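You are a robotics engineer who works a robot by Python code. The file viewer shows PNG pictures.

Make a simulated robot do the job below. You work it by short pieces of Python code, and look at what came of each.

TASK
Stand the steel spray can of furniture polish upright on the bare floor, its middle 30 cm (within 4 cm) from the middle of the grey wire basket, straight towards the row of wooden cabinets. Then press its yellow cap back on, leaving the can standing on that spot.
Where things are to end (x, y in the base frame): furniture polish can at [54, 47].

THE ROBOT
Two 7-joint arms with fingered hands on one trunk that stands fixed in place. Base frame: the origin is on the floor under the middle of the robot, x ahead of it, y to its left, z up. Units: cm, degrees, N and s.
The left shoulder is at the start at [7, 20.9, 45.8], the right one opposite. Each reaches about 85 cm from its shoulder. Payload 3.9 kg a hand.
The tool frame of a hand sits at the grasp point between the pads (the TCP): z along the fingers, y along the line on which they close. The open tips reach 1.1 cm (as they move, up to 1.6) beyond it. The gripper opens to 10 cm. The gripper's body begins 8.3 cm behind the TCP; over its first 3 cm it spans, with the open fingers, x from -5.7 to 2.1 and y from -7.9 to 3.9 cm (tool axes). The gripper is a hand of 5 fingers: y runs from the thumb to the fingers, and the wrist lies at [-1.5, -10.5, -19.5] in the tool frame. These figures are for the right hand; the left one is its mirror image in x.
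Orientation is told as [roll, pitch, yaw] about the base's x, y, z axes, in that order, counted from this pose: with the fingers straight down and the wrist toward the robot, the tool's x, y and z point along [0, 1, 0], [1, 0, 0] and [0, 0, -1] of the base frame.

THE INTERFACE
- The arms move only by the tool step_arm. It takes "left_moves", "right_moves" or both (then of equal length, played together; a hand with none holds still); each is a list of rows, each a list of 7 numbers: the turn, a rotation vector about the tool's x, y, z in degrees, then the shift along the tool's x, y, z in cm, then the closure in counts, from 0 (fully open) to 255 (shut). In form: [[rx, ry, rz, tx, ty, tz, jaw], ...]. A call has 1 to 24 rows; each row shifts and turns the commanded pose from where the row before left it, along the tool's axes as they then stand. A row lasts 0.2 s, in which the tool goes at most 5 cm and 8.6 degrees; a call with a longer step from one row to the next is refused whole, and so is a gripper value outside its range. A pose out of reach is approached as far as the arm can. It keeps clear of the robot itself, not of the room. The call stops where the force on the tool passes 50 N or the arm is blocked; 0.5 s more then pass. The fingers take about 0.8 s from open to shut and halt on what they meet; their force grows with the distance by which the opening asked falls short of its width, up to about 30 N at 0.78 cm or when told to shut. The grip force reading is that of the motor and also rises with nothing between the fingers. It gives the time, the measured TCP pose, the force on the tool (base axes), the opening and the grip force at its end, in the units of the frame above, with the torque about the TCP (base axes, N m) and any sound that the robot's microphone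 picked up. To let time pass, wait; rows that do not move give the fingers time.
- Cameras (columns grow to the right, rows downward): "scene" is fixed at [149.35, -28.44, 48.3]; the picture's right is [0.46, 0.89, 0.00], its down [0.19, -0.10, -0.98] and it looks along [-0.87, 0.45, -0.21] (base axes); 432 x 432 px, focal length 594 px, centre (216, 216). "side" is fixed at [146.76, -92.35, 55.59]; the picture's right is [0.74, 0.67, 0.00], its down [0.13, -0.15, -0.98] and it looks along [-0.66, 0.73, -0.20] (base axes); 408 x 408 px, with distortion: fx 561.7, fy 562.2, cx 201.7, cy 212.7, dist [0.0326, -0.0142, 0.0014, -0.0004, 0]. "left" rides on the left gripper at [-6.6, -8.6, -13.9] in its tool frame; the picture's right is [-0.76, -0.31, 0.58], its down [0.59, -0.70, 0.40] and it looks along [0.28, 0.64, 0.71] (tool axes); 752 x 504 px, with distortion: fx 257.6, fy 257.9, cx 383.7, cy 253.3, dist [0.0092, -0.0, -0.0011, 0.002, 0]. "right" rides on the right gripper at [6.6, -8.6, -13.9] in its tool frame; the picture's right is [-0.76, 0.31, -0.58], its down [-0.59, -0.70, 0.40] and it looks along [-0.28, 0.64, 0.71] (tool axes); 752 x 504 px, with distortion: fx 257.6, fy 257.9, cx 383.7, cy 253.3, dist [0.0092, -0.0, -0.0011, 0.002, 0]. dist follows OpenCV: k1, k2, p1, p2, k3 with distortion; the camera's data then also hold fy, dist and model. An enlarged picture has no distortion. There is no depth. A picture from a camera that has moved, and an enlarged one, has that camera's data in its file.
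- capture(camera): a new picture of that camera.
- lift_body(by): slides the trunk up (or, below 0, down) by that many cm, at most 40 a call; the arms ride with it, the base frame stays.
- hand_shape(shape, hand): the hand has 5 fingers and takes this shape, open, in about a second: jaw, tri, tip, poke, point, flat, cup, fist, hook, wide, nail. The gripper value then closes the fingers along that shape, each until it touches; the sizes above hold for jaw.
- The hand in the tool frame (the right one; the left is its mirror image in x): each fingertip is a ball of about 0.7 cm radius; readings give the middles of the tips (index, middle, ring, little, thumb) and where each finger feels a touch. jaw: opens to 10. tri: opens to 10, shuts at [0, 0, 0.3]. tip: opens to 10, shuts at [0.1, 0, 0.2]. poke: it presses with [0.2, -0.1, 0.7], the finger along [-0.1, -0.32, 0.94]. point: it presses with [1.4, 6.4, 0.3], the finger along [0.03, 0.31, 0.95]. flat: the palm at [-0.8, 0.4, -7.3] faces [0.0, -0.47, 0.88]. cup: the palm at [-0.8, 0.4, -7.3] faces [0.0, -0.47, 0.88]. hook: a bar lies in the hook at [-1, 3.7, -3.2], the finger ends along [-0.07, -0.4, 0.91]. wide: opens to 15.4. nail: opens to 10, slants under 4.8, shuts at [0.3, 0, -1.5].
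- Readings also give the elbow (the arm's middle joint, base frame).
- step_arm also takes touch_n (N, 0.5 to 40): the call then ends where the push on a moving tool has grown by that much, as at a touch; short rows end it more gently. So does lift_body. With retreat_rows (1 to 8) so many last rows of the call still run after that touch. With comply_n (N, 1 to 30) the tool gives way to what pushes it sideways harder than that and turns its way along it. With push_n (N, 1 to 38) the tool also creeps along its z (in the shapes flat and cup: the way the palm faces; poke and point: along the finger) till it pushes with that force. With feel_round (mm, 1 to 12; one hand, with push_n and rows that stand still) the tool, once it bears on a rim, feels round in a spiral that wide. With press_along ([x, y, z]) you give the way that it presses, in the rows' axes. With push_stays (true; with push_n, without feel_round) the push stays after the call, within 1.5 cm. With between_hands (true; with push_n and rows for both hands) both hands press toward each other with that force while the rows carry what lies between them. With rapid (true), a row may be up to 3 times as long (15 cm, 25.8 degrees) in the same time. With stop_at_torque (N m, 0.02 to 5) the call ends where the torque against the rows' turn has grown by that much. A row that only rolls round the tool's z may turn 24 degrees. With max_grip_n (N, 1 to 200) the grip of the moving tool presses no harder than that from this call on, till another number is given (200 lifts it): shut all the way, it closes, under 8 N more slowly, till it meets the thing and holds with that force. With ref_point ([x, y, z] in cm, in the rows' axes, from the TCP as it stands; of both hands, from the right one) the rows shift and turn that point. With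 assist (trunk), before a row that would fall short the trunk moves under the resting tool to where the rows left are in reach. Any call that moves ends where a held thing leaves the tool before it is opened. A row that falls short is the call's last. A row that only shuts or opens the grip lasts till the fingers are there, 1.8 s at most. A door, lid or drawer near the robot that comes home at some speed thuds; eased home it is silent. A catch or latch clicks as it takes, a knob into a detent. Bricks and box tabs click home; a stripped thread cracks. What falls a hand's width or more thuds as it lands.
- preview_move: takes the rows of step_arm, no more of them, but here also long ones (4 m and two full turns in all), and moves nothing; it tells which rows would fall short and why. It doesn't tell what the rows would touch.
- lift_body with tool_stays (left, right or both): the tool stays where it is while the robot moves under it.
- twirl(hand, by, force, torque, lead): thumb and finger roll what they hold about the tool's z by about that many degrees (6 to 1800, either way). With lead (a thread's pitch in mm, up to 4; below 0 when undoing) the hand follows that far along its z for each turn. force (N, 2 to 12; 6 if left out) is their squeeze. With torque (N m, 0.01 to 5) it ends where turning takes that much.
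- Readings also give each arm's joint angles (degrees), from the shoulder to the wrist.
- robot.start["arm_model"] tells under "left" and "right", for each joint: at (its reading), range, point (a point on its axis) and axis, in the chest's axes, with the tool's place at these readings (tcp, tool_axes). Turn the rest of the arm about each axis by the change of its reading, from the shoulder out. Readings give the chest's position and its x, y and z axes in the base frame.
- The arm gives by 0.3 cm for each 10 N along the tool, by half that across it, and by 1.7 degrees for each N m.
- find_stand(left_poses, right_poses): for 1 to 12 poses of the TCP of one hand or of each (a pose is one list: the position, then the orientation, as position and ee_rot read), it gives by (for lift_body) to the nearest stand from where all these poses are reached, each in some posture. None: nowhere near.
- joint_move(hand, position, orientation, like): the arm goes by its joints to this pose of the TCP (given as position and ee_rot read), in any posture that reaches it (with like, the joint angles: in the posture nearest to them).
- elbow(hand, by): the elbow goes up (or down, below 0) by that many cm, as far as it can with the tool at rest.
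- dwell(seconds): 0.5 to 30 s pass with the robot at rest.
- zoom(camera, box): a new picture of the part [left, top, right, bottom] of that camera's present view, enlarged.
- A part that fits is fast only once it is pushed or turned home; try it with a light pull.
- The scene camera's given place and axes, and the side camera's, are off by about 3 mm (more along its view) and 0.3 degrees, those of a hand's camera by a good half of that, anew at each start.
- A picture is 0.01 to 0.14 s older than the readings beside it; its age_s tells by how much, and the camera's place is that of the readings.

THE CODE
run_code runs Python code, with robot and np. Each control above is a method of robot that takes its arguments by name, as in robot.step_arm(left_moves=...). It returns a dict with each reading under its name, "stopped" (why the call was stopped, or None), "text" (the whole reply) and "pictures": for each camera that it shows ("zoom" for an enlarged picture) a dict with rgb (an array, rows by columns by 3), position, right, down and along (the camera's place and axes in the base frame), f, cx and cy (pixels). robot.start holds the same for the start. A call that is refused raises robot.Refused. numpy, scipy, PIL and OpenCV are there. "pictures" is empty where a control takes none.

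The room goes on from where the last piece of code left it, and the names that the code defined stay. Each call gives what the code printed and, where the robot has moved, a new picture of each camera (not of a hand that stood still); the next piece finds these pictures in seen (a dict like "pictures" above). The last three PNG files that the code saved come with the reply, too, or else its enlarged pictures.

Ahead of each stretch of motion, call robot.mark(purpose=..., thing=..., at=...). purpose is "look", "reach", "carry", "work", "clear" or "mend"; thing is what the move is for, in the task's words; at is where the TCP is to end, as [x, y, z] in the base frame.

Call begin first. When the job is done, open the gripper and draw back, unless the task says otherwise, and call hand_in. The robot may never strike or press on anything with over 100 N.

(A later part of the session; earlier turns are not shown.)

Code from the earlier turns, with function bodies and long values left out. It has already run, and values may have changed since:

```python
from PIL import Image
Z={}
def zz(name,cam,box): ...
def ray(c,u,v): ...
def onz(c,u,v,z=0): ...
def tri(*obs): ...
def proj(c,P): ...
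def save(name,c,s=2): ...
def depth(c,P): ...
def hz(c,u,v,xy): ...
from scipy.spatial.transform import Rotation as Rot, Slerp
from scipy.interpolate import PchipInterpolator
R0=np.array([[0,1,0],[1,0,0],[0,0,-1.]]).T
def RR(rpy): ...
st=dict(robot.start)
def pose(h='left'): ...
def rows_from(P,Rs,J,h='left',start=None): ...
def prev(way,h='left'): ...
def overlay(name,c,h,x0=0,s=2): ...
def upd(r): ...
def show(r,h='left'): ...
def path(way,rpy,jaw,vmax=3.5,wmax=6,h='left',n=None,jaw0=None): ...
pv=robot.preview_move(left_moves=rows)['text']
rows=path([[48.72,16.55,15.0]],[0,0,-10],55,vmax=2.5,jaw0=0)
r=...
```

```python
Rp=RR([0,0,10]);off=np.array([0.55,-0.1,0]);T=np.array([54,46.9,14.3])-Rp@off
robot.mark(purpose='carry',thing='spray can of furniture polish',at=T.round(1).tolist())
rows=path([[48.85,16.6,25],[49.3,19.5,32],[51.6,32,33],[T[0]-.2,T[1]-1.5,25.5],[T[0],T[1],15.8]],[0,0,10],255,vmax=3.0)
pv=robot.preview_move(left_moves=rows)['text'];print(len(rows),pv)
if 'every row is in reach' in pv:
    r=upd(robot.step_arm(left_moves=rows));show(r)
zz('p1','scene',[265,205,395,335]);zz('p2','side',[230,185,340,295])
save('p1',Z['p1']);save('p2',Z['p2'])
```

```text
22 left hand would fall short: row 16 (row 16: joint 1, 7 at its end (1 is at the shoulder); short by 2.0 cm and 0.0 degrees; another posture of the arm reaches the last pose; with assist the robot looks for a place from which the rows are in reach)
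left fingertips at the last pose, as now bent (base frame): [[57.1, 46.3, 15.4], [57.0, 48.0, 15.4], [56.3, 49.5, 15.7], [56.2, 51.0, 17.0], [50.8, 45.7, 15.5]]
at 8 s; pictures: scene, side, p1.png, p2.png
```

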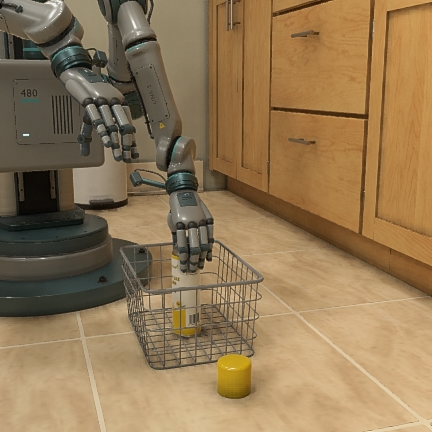

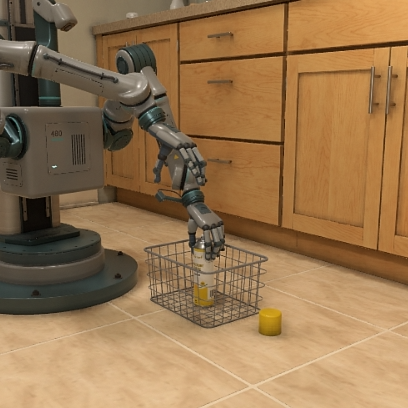

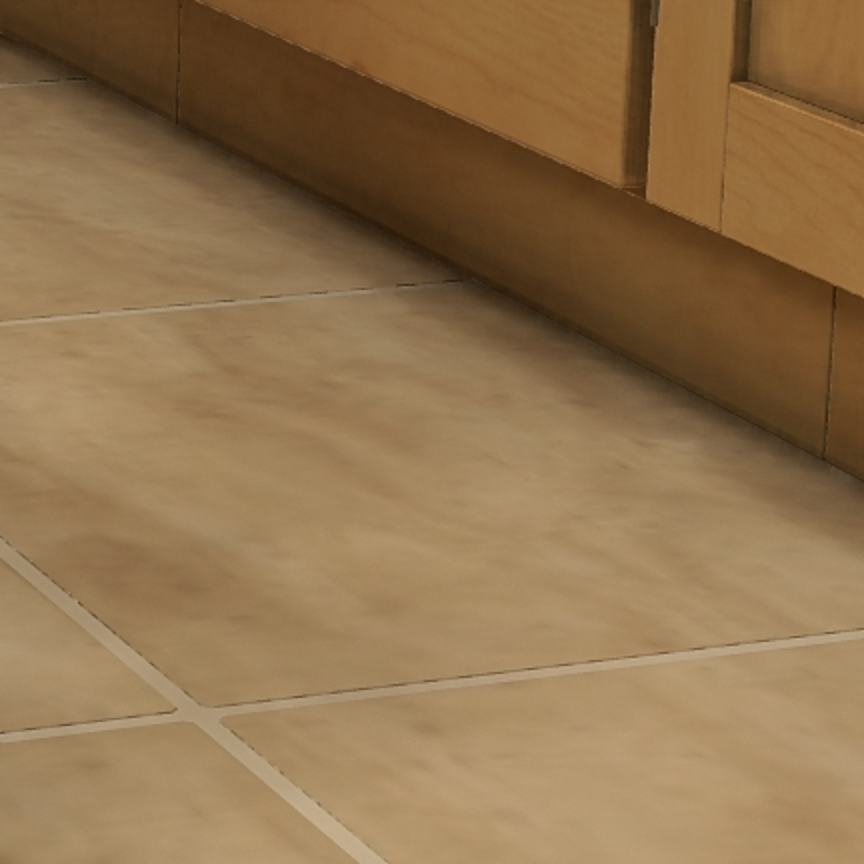

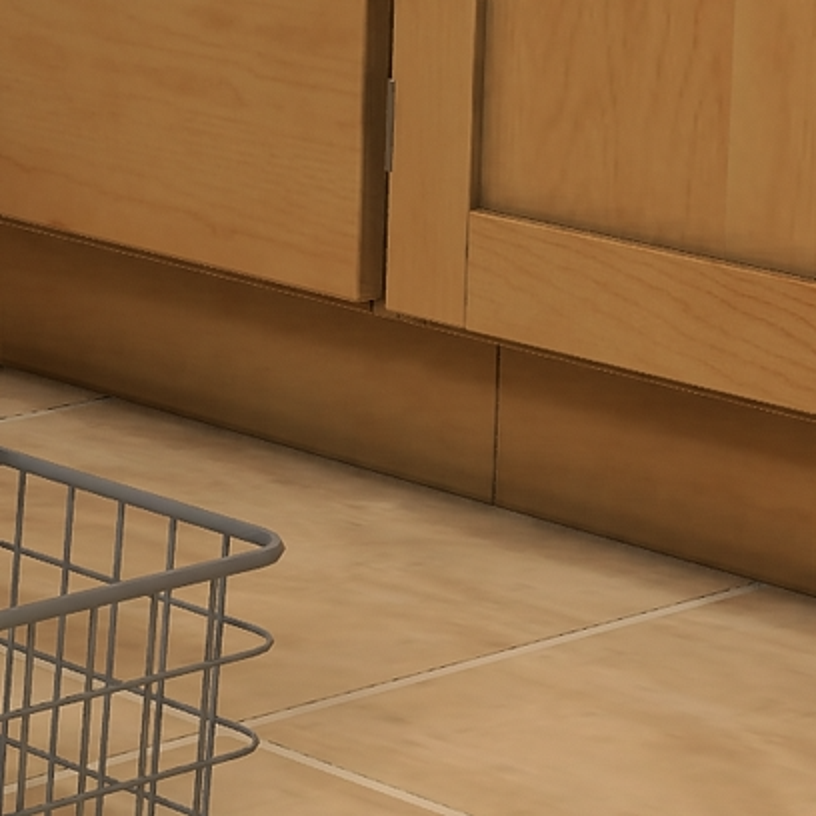

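```python
for yaw in (-25,-10,0,22,35,50):
    Rp=RR([0,0,yaw]);T=np.array([54,46.9,14.3])-Rp@off
    rows=path([[48.85,16.6,25],[49.3,19.5,32],[51.6,32,33],[T[0]-.2,T[1]-1.5,25.5],[T[0],T[1],15.8]],[0,0,yaw],255,vmax=3.0)
    print(yaw,robot.preview_move(left_moves=rows)['text'].split('\n')[0])
print(robot.preview_move(left_moves=rows).keys())
```

```text
-25 every row is in reach
-10 every row is in reach
0 every row is in reach
22 every row is in reach
35 every row is in reach
50 every row is in reach
dict_keys(['stopped', 'text', 'every row is in reach', 'left fingertips at the last pose, as now bent (base frame)', 'pictures'])
at 8 s; pictures: scene, side
```

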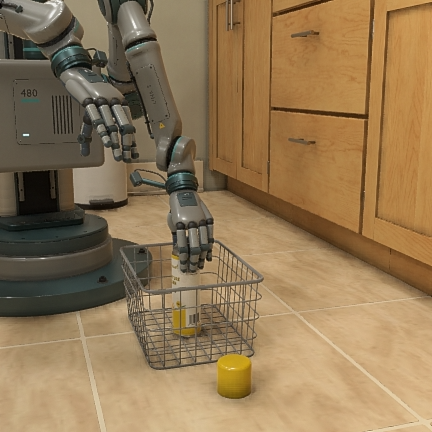

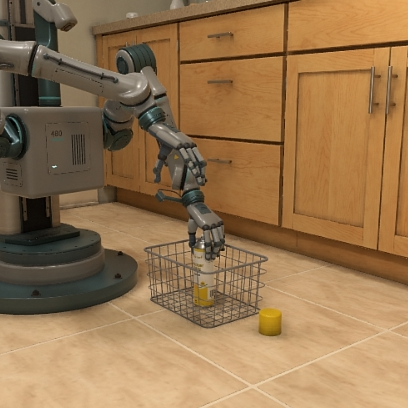

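```python
AM=robot.start['arm_model']['left']
def fk(q,chest):
    R=np.eye(3);t=np.zeros(3);ax=[];pt=[]
    for i in range(7):
        a=np.array(AM['axis'][i]);a=a/np.linalg.norm(a);p=np.array(AM['point'][i])
        ax.append(R@a);pt.append(R@p+t+chest)
        Ri=Rot.from_rotvec(a*np.radians(q[i]-AM['at'][i])).as_matrix()
        t=t+R@(p-Ri@p);R=R@Ri
    return R@np.array(AM['tcp'])+t+chest,R@np.array(AM['tool_axes']).T,np.array(ax),np.array(pt)
lo,hi=np.array(AM['range']).T
def simrows(rows,q=None,chest=None,start=None):
    q=np.array(q if q is not None else st['left_joint angles'],float);chest=np.array(chest if chest is not None else st['chest position'])
    p,R=start or pose();out=[]
    for r_ in rows:
        for k in range(5):
            pp=p+R@np.array(r_[3:6])*(k+1)/5;RRr=R@Rot.from_rotvec(np.radians(r_[:3])*(k+1)/5).as_matrix()
            for it in range(8):
                x,Q,ax,pt=fk(q,chest)
                e=np.r_[(pp-x)/30,Rot.from_matrix(RRr@Q.T).as_rotvec()]
                J=np.vstack([np.cross(ax,x-pt).T/30,ax.T])
                dq=np.degrees(J.T@np.linalg.solve(J@J.T+1e-5*np.eye(6),e))
                bad=((q+dq>hi)|(q+dq<lo))
                if bad.any():
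                    J[:,bad]=0;dq=np.degrees(J.T@np.linalg.solve(J@J.T+1e-4*np.eye(6),e))
                q=np.clip(q+dq,lo,hi)
        p,R=pp,RRr;out.append(np.r_[q,np.linalg.norm(pp-fk(q,chest)[0])])
    return np.array(out)
np.set_printoptions(suppress=True,linewidth=150)
print(fk(st['left_joint angles'],np.array(st['chest position']))[0])
for yaw in (-25,-10,0,10,22,35,50):
    Rp=RR([0,0,yaw]);T=np.array([54,46.9,14.3])-Rp@off
    rows=path([[48.85,16.6,25],[49.3,19.5,32],[51.6,32,33],[T[0]-.2,T[1]-1.5,25.5],[T[0],T[1],15.8]],[0,0,yaw],255,vmax=3.0)
    o=simrows(rows);print(yaw,'min',o.min(0).round(),'max',o.max(0).round(),'end',o[-1].round(),'maxstep',np.abs(np.diff(o,axis=0)).max().round())
```

```text
[48.85065593 16.56522689 14.84292423]
-25 min [135. -15.  -3.  85. -72. -70. -34.   0.] max [170.  89.  20. 131. -37.  31.  50.   0.] end [135.  78.  20.  85. -41. -40. -34.   0.] maxstep 21.0
-10 min [142. -15.  -3.  92. -76. -72.  -2.   0.] max [170.  92.  19. 131. -37.  31.  63.   0.] end [144.  80.  12.  92. -66. -34.  -2.   0.] maxstep 32.0
0 min [142. -15.  -3.  96. -84. -73.  24.   0.] max [170.  93.  18. 131. -37.  31.  69.   0.] end [148.  79.   9.  96. -84. -34.  24.   0.] maxstep 36.0
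10 min [142. -15.  -3.  99. -98. -74.  25.   0.] max [170.  92.  18. 131. -37.  31.  74.   0.] end [147.  79.   9.  99. -98. -37.  48.   0.] maxstep 39.0
22 min [ 142.  -16.   -3.  101. -107.  -75.   25.    0.] max [170.  88.  16. 132. -35.  31.  81.   0.] end [ 143.   76.   12.  101. -107.  -44.   72.    0.] maxstep 44.0
35 min [ 139.  -16.   -3.  101. -109.  -75.   25.    0.] max [170.  80.  15. 132. -32.  31.  94.   0.] end [ 139.   71.   14.  101. -109.  -52.   94.    0.] maxstep 48.0
50 min [ 136.  -16.   -3.  100. -103.  -71.   25.    0.] max [170.  67.  13. 132. -28.  30. 115.   0.] end [ 136.   61.   13.  100. -103.  -58.  115.    0.] maxstep 51.0
at 8 s; pictures: none, as the robot has not moved
```

```python
def carry(yaw):
    Rp=RR([0,0,yaw]);T=np.array([54,46.9,14.3])-Rp@off
    return T,path([[49.2,16.6,19],[53,18,28],[56,23.5,32],[56.3,33,31.8],[T[0]+.7,T[1]-2.5,24],[T[0],T[1],15.8]],[0,0,yaw],255,vmax=3.0)
for yaw in (-10,0,10,22,35,50):
    T,rows=carry(yaw)
    o=simrows(rows);print(yaw,len(rows),robot.preview_move(left_moves=rows)['text'].split('\n')[0][:80],'min',o.min(0).round(),'max',o.max(0).round(),'end',o[-1].round(),'maxstep',np.abs(np.diff(o,axis=0)).max().round())
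```

```text
-10 21 every row is in reach min [142. -15.  -7.  92. -52. -32. -12.   0.] max [165.  70.   5. 129. -37.  31.  33.   0.] end [148.  70.   0.  92. -52. -25. -12.   0.] maxstep 9.0
0 21 every row is in reach min [142. -15. -11.  96. -55. -26.   3.   0.] max [165.  57.   4. 129. -37.  31.  34.   0.] end [148.  57.  -9.  96. -55. -12.   3.   0.] maxstep 8.0
10 21 every row is in reach min [142. -15. -16.  99. -51. -21.  16.   0.] max [164.  42.   3. 129. -37.  31.  35.   0.] end [143.  41. -16.  99. -51.   1.  16.   0.] maxstep 8.0
22 22 every row is in reach min [137. -16. -21. 101. -43. -17.  25.   0.] max [163.  28.   2. 129. -35.  31.  37.   0.] end [137.  25. -21. 101. -41.   8.  27.   0.] maxstep 7.0
35 22 every row is in reach min [132. -16. -25. 101. -36. -15.  25.   0.] max [162.  17.   2. 129. -30.  31.  39.   0.] end [132.  13. -25. 101. -30.   8.  39.   0.] maxstep 7.0
50 22 every row is in reach min [127. -16. -29. 100. -36. -15.  25.   0.] max [162.   6.   2. 129. -18.  31.  53.   0.] end [127.   2. -29. 100. -18.   1.  53.   0.] maxstep 7.0
at 8 s; pictures: scene, side
```

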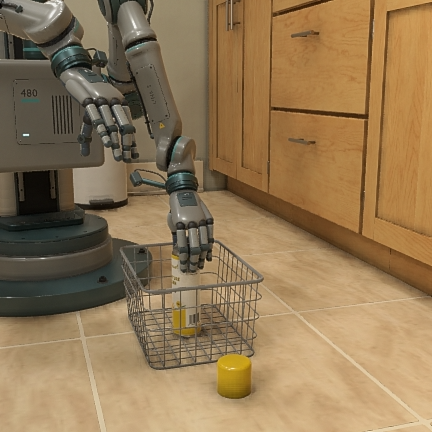

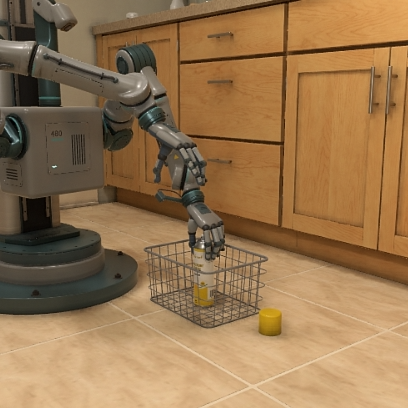

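```python
T,rows=carry(22)
robot.mark(purpose='carry',thing='spray can of furniture polish',at=T.round(1).tolist())
r=upd(robot.step_arm(left_moves=rows));show(r)
zz('p1','scene',[265,205,395,335]);zz('p2','side',[230,185,340,295])
save('p1',Z['p1']);save('p2',Z['p2'])
```

```text
stopped stopped in row 15 (left hand): the held thing left the tool; the commanded pose is now the measured one {'position': [56.11, 34.92, 31.49], 'ee_rot': [-0.1, 0.1, 10.0], 'contact_force': [0.0, 0.8, -0.5], 'torque': [-0.02, -0.02, -0.01], 'grip_width': 1.06, 'finger_force': 0.1, 'shape': 'jaw', 'fingertips': [[-0.62, 1.44, 0.42], [1.12, 1.46, 0.4], [2.72, 1.71, -0.05], [4.32, 1.42, -1.16], [-0.01, -1.11, 0.29]], 'joint angles': [162.3, 20.6, -11.4, 109.3, -30.7, -15.9, 22.4], 'elbow': [18.05, 31.57, 70.16]} [0.15, 0.12, 45.77]
at 13 s; pictures: scene, left, side, p1.png, p2.png
```

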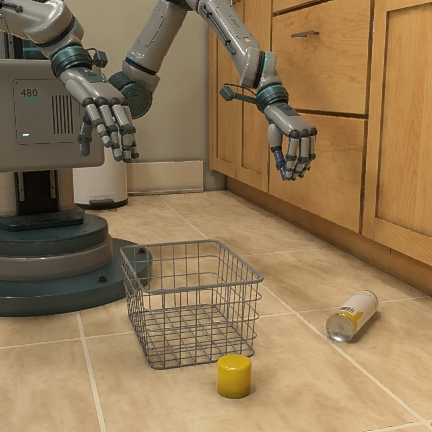

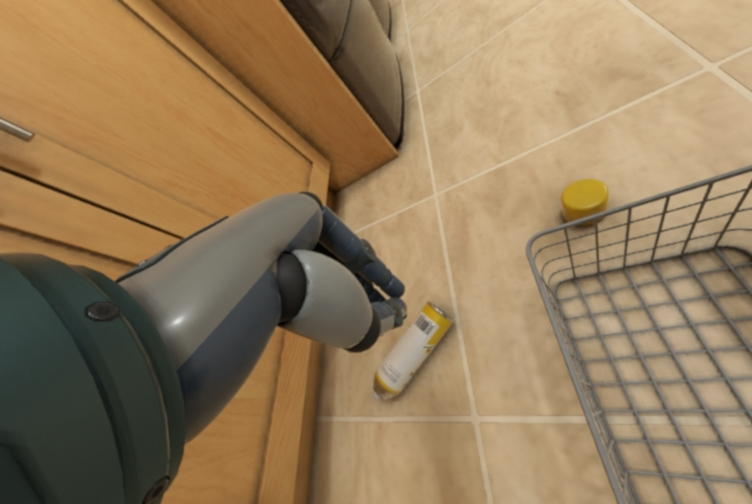

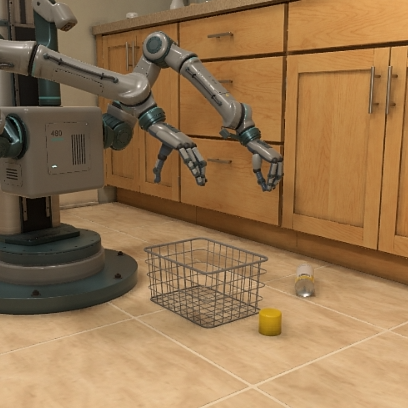

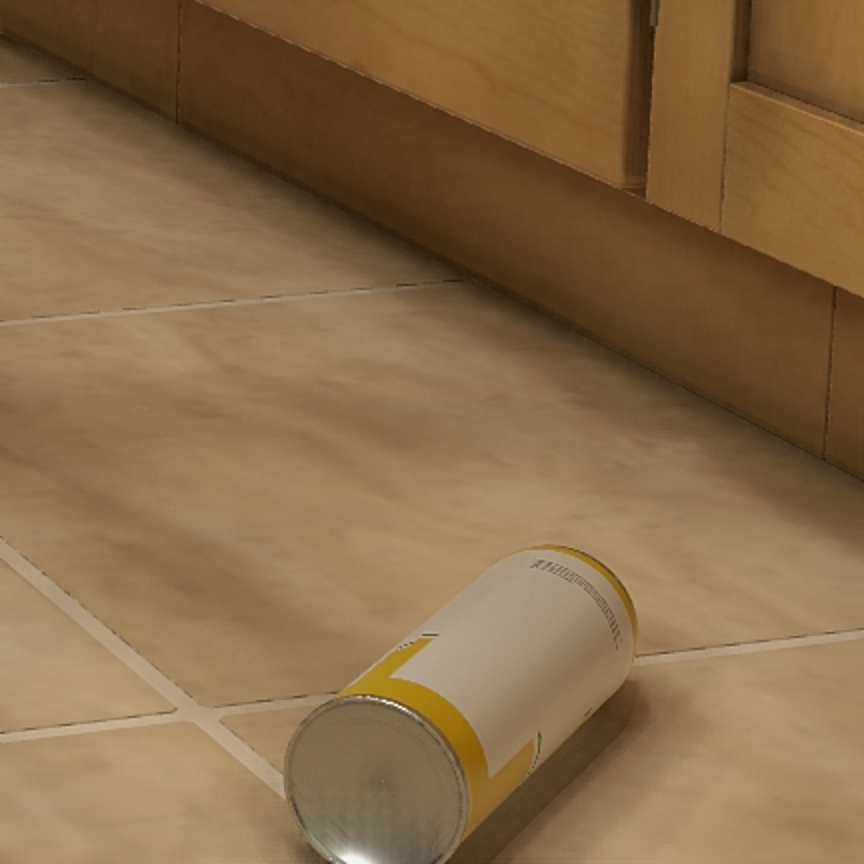

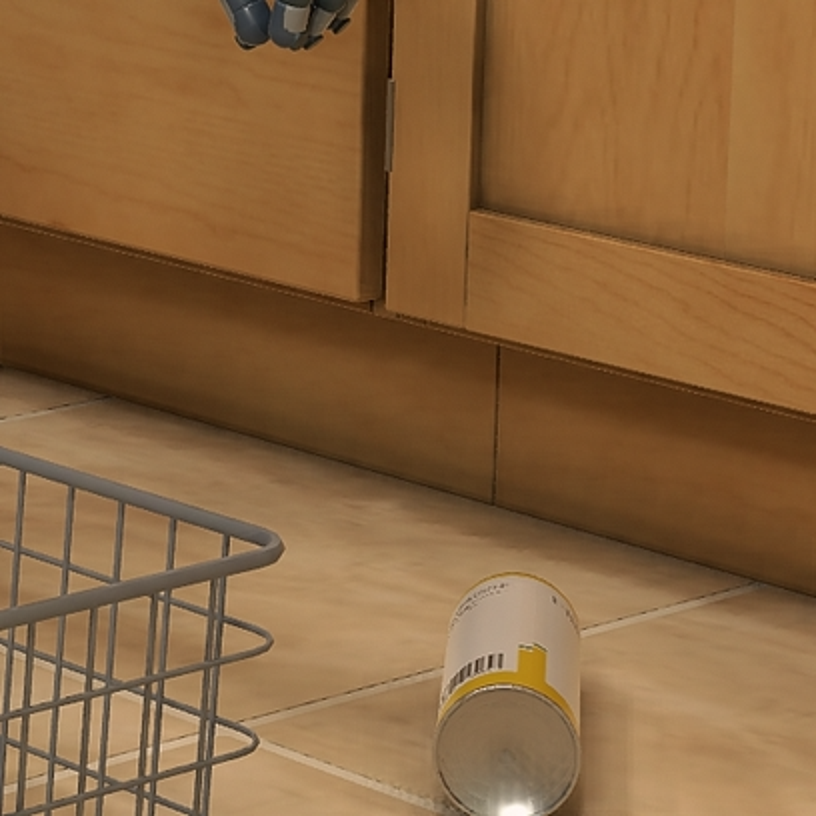

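```python
print(r['text'])
zz('q1','scene',[110,220,290,400])
a=Z['a']['rgb'].astype(float);b=Z['q1']['rgb'].astype(float)
Image.fromarray(np.hstack([Z['a']['rgb'],Z['q1']['rgb'],np.clip(128+(b-a),0,255).astype('uint8')])).save('diff.png')
zz('p1','scene',[300,265,410,375]);zz('p3','left',[340,270,520,430])
save('p1',Z['p1']);save('p3',Z['p3'])
```

```text
clock: 11.8
left_position: [56.11, 34.92, 31.49]
left_ee_rot: [-0.1, 0.1, 10.0]
left_contact_force: [0.0, 0.8, -0.5]
left_torque: [-0.02, -0.02, -0.01]
left_grip_width: 1.06
left_finger_force: 0.1
left_shape: jaw
left_fingertips: [[-0.62, 1.44, 0.42], [1.12, 1.46, 0.4], [2.72, 1.71, -0.05], [4.32, 1.42, -1.16], [-0.01, -1.11, 0.29]]
left_joint angles: [162.3, 20.6, -11.4, 109.3, -30.7, -15.9, 22.4]
left_elbow: [18.05, 31.57, 70.16]
right_position: [56.66, 0.06, 37.43]
right_ee_rot: [0.0, 0.0, 22.3]
right_contact_force: [0.1, 0.7, 0.2]
right_torque: [-0.05, 0.0, 0.01]
right_grip_width: 9.99
right_finger_force: 0.0
right_shape: jaw
right_fingertips: [[0.67, 5.59, 0.03], [-1.1, 5.69, 0.4], [-2.77, 5.7, -0.03], [-4.32, 5.28, -2.15], [0.04, -5.84, 0.25]]
right_joint angles: [140.2, 23.1, 49.3, 100.4, 94.1, 48.9, -146.7]
right_elbow: [26.02, -29.91, 65.6]
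left joints allow a turn about the tool's z of: [270.0, -50.0]
trunk travel left (down, up): [-10.0, 74.0]
chest position: [0.15, 0.12, 45.77]
chest axes: [[1.0, 0.0001, -0.0003], [-0.0001, 1.0, -0.0007], [0.0003, 0.0007, 1.0]]
heard: thud
stopped in row 15 (left hand): the held thing left the tool; the commanded pose is now the measured one
at 15 s; pictures: diff.png, p1.png, p3.png
```

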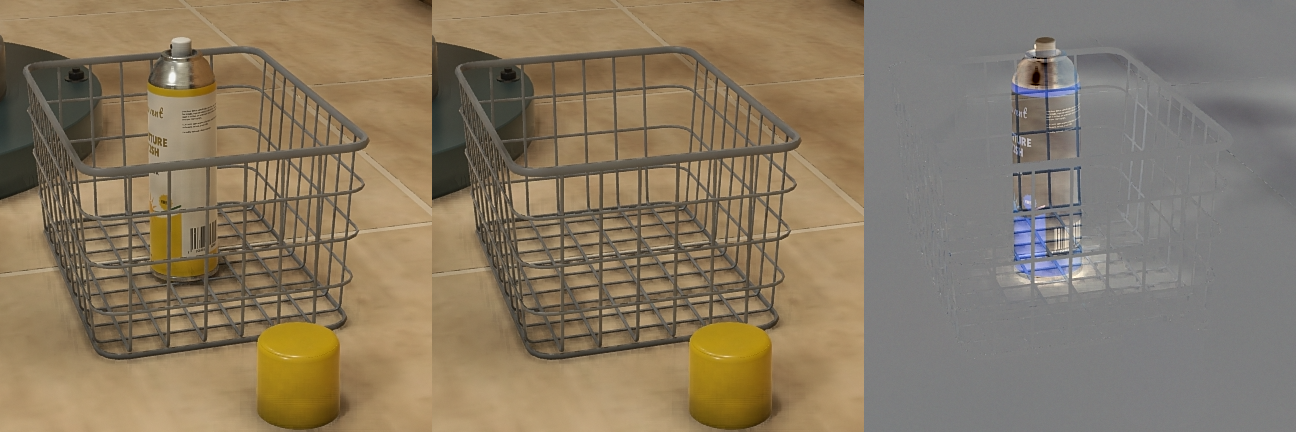

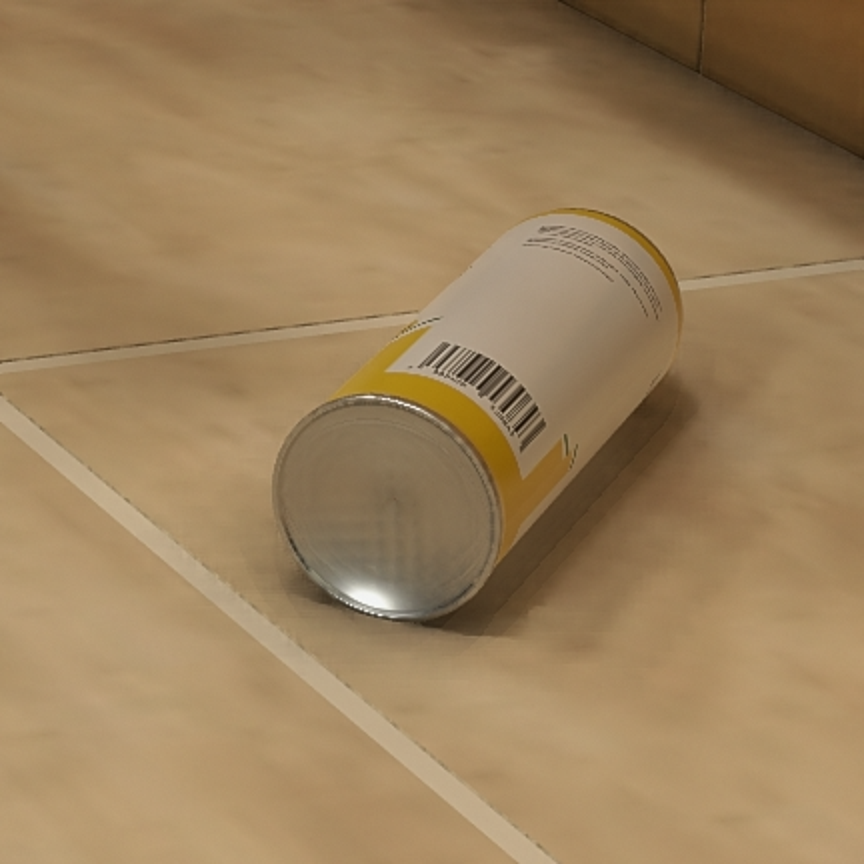

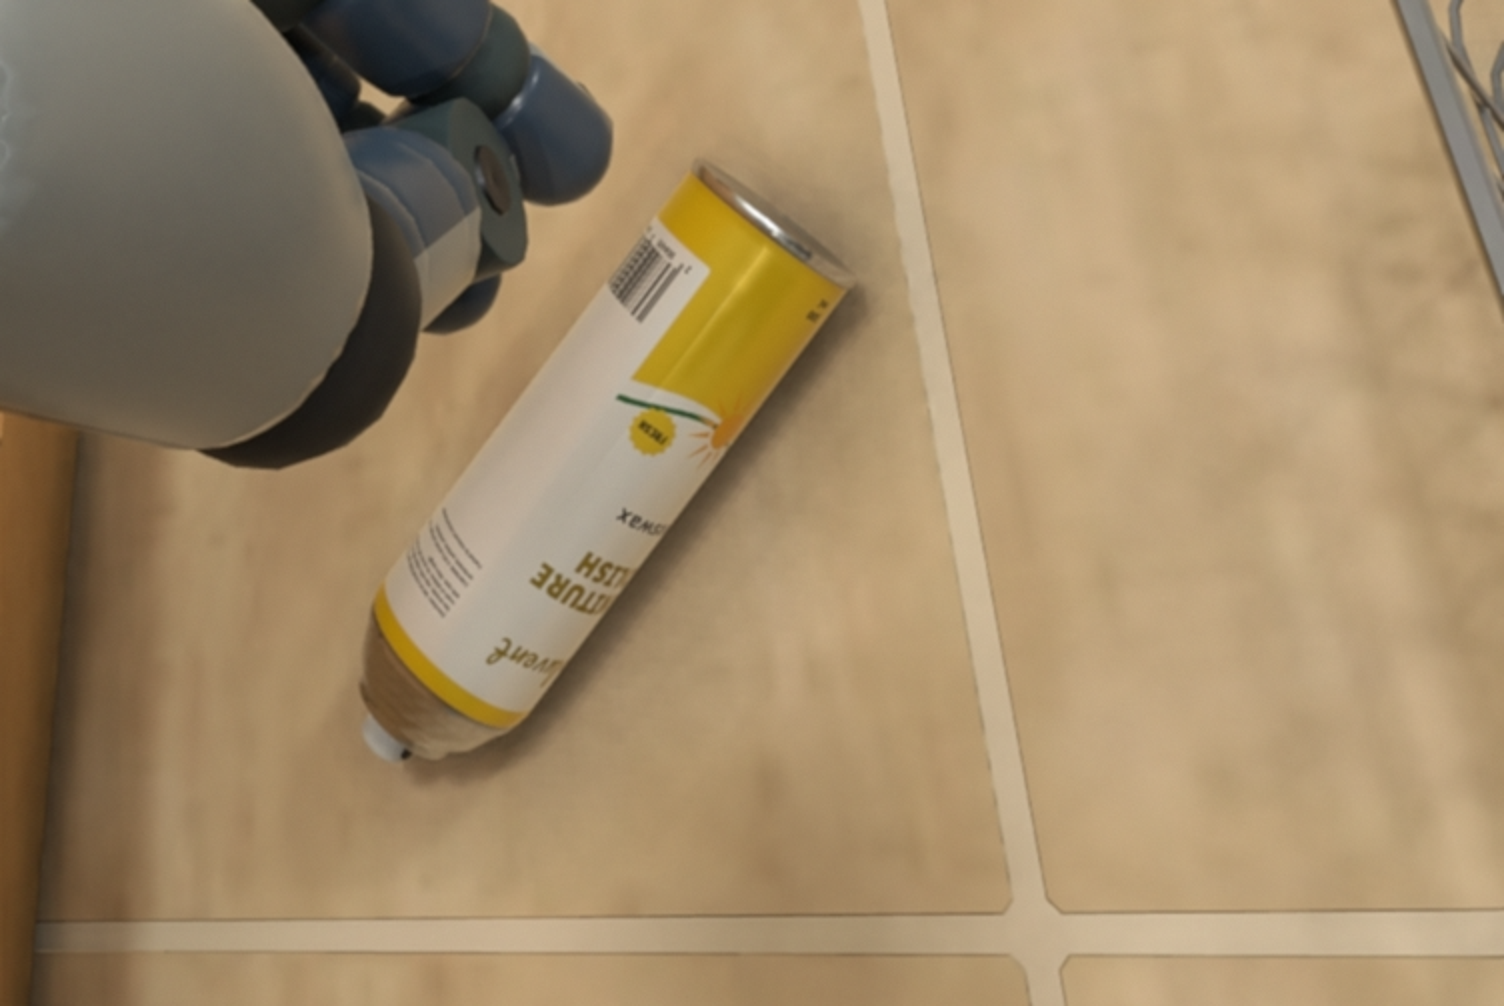

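```python
old=Z['p3']['rgb'].astype(float)
zz('p3b','left',[340,270,520,430]);zz('p1b','scene',[300,265,410,375]);zz('p2b','side',[265,240,345,320])
print(np.abs(Z['p3b']['rgb']-old).mean())
save('p3',Z['p3b']);save('p1',Z['p1b']);save('p2',Z['p2b'])
```

```text
4.023822490588384
at 16 s; pictures: p3.png, p1.png, p2.png
```

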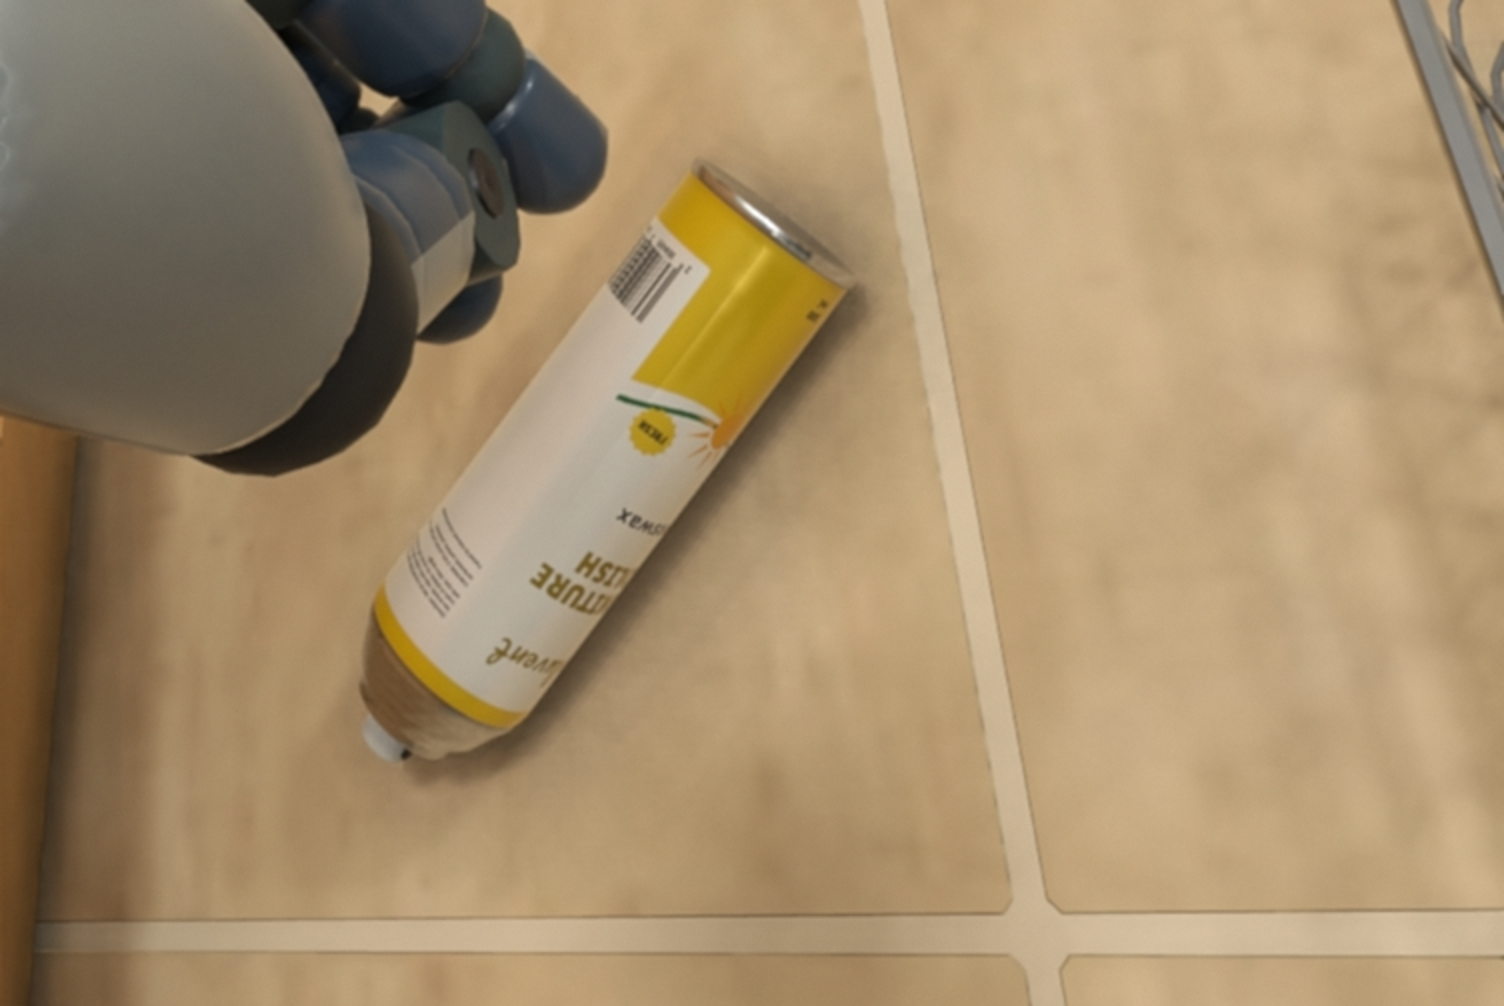

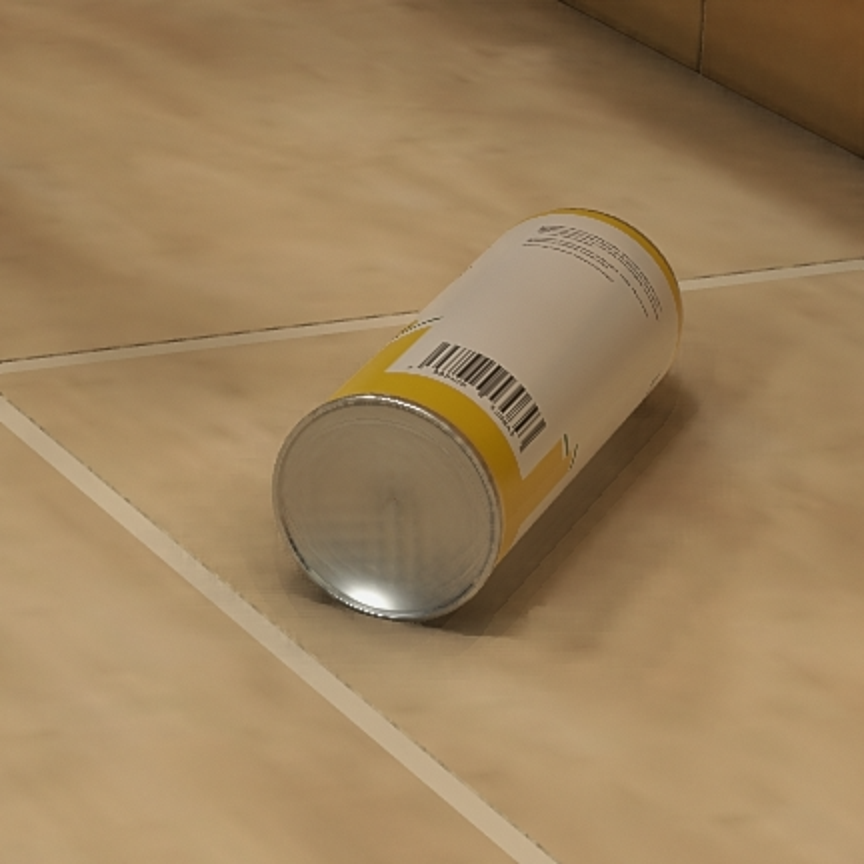

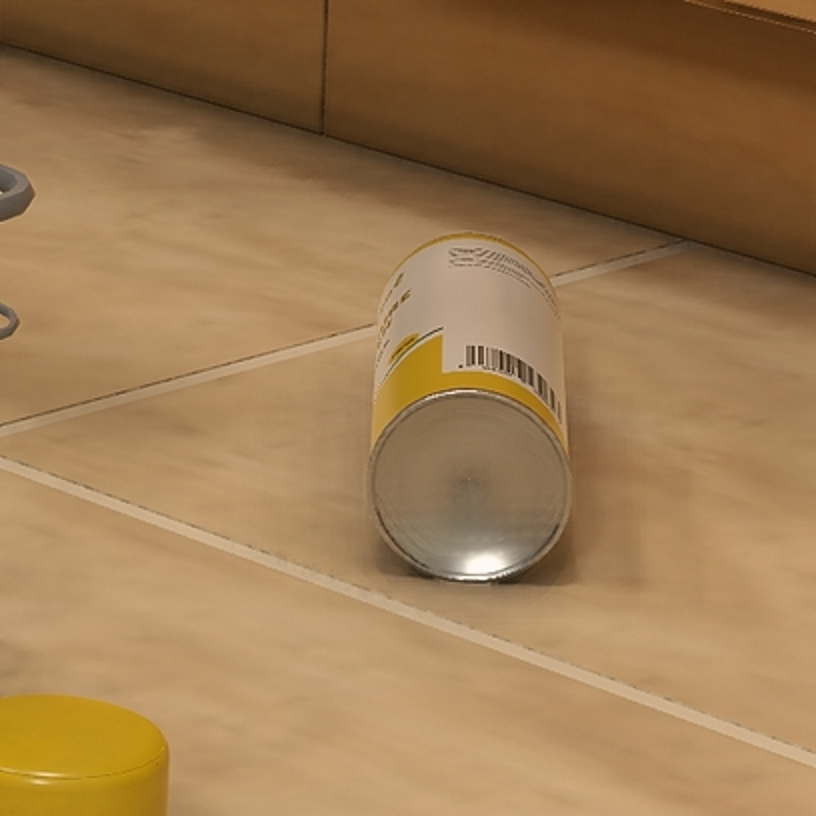

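```python
c=Z['p3b']
B=onz(c,776/2,222/2,2.8);Sh=onz(c,450/2,655/2,2.8)
print('bottom',B,'shoulder',Sh,np.linalg.norm(Sh-B),'nozzle',onz(c,385/2,742/2,2.8))
print('edges',[onz(c,u/2,v/2,2.8).round(2) for u,v in((697,160),(855,283),(374,605),(526,716))])
print(tri((Z['p1b'],387/2,506/2),(c,776/2,222/2)),onz(Z['p1b'],387/2,506/2,2.8),onz(Z['p2b'],469/2,485/2,2.8))
ax=(Sh-B)/np.linalg.norm(Sh-B);print('azimuth',np.degrees(np.arctan2(ax[1],ax[0])))
L=seen['left']
print('toe',onz(L,320,400),onz(L,312,495),'door low edge',[onz(L,u,v,11).round(1) for u,v in((320,350),(305,495),(329,170))])
print('basket corner',onz(L,530,245,14.7),onz(L,625,495,14.7))
```

```text
bottom [67.31504289 42.38165681  2.8       ] shoulder [59.05111104 55.98673693  2.8       ] 15.918252876150255 nozzle [57.36685709 58.73455751  2.8       ]
edges [array([70.15, 44.22,  2.8 ]), array([64.76, 40.7 ,  2.8 ]), array([61.13, 58.48,  2.8 ]), array([56.88, 53.77,  2.8 ])]
(array([67.2 , 42.31,  3.13]), [0.05, 0.05]) [66.58060323 42.90028101  2.8       ] [67.83823186 41.10152974  2.8       ]
azimuth 121.2751297545777
toe [58.83615058 75.2632037   0.        ] [43.50019553 77.9832519   0.        ] door low edge [array([64.6, 63.3, 11. ]), array([44.9, 67.1, 11. ]), array([114.4,  57.7,  11. ])]
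basket corner [64.2615323  24.64413986 14.7       ] [43.02706027 28.43934792 14.7       ]
at 16 s; pictures: none, as the robot has not moved
```

```python
def pathR(way,R1,jaw,vmax=3.5,wmax=6,n=None,jaw0=None,start=None,ur=None,uj=None):
    p,R=start or pose();W=np.array([p]+[np.array(w,float) for w in way])
    s=np.r_[0,np.cumsum(np.linalg.norm(np.diff(W,axis=0),axis=1))]
    f=PchipInterpolator(s,W);ss=np.linspace(0,s[-1],400);Q=f(ss)
    L=np.r_[0,np.cumsum(np.linalg.norm(np.diff(Q,axis=0),axis=1))]
    ang=np.degrees(Rot.from_matrix(R.T@R1).magnitude())
    n=n or int(np.ceil(max(L[-1]/vmax,ang/wmax)))+3
    v=np.array([min(1,(i+.7)/3,(n-i-.3)/3) for i in range(n)]);u=np.clip(np.cumsum(v)/v.sum(),0,1)
    P=[f(np.interp(x*L[-1],L,ss)) for x in u]
    w=u if ur is None else np.clip(np.interp(u,*ur),0,1)
    Rs=Slerp([0,1],Rot.from_matrix([R,R1]))(w).as_matrix()
    wj=u if uj is None else np.interp(u,*uj)
    J=[jaw]*n if jaw0 is None else [jaw0+(jaw-jaw0)*x for x in wj]
    return rows_from(P,Rs,J,start=(p,R)),P,Rs
def rpy(R): return Rot.from_matrix(R@R0.T).as_euler('xyz',degrees=True).round(1)
up=np.array([0,0,1.]);t=np.radians(12)
a=np.array([ax[0],ax[1],0]);a/=np.linalg.norm(a)
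zt=-up*np.cos(t)-a*np.sin(t);xt=a*np.cos(t)-up*np.sin(t);Rg=np.stack([xt,np.cross(zt,xt),zt],1)
G=np.array([67.25,42.35,2.0])+8.4*a
print(G,rpy(Rg))
def Rup(phi):
    f=np.array([np.cos(np.radians(phi)),np.sin(np.radians(phi)),0])
    zt=f*np.cos(t)-up*np.sin(t);xt=up*np.cos(t)+f*np.sin(t);return np.stack([xt,np.cross(zt,xt),zt],1)
r1,P1,R1=pathR([G+[-.5,-1.5,13],G+[0,0,7]],Rg,0,jaw0=235)
r2,P2,R2=pathR([G],Rg,0,start=(P1[-1],Rg))
o1=simrows(r1+r2);print(o1[-1].round(),robot.preview_move(left_moves=r1+r2)['text'])
for phi in (30,40,50,60):
    Rf=Rup(phi)
    r3,P3,R3=pathR([G+[-.3,-.1,4],[58.5,48.5,12],[54,47,10.5]],Rf,255,start=(G,Rg),n=22,ur=([0,.1,1],[0,0,1]))
    o=simrows(r3,q=o1[-1,:7],start=(G,Rg))
    pts=fk(o[-1,:7],np.array(st['chest position']))[3]
    coarse=rows_from([P1[-1],G]+P3[::2]+[P3[-1]],[Rg,Rg]+list(R3[::2])+[Rf],[0]*14)
    print(phi,rpy(Rf),'end',o[-1].round(),'min',o.min(0).round(),'max',o.max(0).round(),'elbow',pts[3].round(),'wrist',pts[5].round())
    print('   ',robot.preview_move(left_moves=coarse)['text'].split('\n')[0])
```

```text
[62.88915537 49.52934775  2.        ] [-12.    0.   31.3]
[ 94.  45.  19.  58. -30.  -3.  17.   0.] every row is in reach
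left fingertips at the last pose, as now bent (base frame): [[63.6, 49.3, 2.2], [62.2, 50.4, 1.9], [62.0, 52.1, 1.6], [61.2, 53.8, 2.5], [63.6, 50.3, 2.4]]
30 [ 78.   0. -60.] end [ 85.   3. -41.  95. -53. 121. -85.   0.] min [ 85.   3. -41.  58. -53.  -3. -85.   0.] max [111.  45.  18.  98. -30. 121.  18.   0.] elbow [36. 24. 41.] wrist [32. 47. 16.]
    every row is in reach
40 [ 78.  -0. -50.] end [ 80. -10. -47. 100. -27. 110. -70.   0.] min [ 80. -10. -47.  58. -31.  -3. -70.   0.] max [110.  45.  18. 101. -25. 110.  18.   0.] elbow [35. 18. 39.] wrist [33. 43. 16.]
    every row is in reach
50 [ 78.   0. -40.] end [ 77. -20. -51. 102.  -6.  95. -58.   0.] min [ 77. -20. -51.  58. -31.  -3. -58.   0.] max [109.  45.  18. 103.  -6.  95.  18.   0.] elbow [34. 13. 38.] wrist [34. 39. 16.]
    every row is in reach
60 [ 78.   0. -30.] end [ 81. -23. -47. 103.   7.  82. -58.   0.] min [ 81. -23. -48.  58. -30.  -3. -58.   0.] max [108.  45.  18. 103.   7.  82.  18.   0.] elbow [34. 12. 40.] wrist [36. 36. 16.]
    every row is in reach
at 16 s; pictures: scene, side
```

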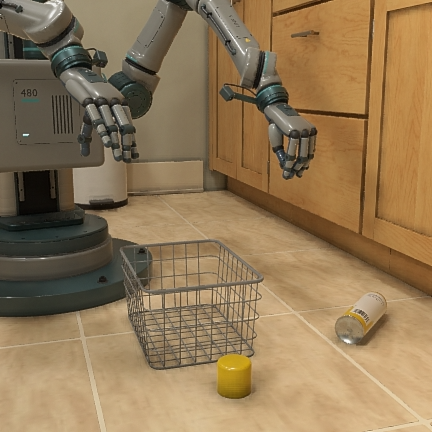

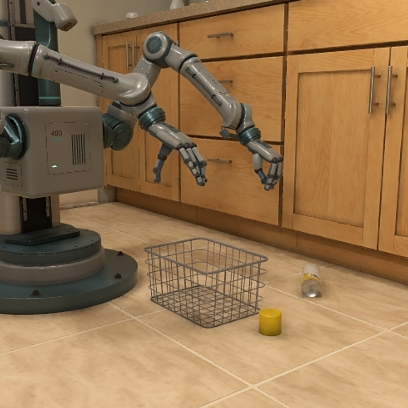

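```python
robot.mark(purpose='mend',thing='spray can of furniture polish',at=G.round(1).tolist())
r1,P1,R1=pathR([G+[-.7,-1.8,14],G+[0,0,7]],Rg,0,jaw0=235,uj=([0,.6,1],[0,1,1]),vmax=3)
r=upd(robot.step_arm(left_moves=r1,max_grip_n=200));show(r)
zz('p3','left',[290,130,620,480]);zz('p1','scene',[310,225,432,347+8]);
save('p3',Z['p3']);save('p1',Z['p1'])
```

```text
stopped None {'position': [63.0, 49.65, 9.17], 'ee_rot': [-11.8, -0.6, 30.8], 'contact_force': [-0.1, -0.4, -0.2], 'torque': [0.02, -0.04, 0.02], 'grip_width': 9.9, 'finger_force': 0.1, 'shape': 'jaw', 'fingertips': [[-0.57, 5.62, -0.01], [1.11, 5.65, 0.42], [2.74, 5.85, 0.04], [4.38, 5.39, -2.06], [0.0, -5.82, 0.32]], 'joint angles': [111.5, 44.0, 6.5, 67.8, -27.2, -4.7, 16.9], 'elbow': [27.74, 40.69, 51.07]} [0.14, 0.09, 45.77]
at 19 s; pictures: scene, left, side, p3.png, p1.png
```

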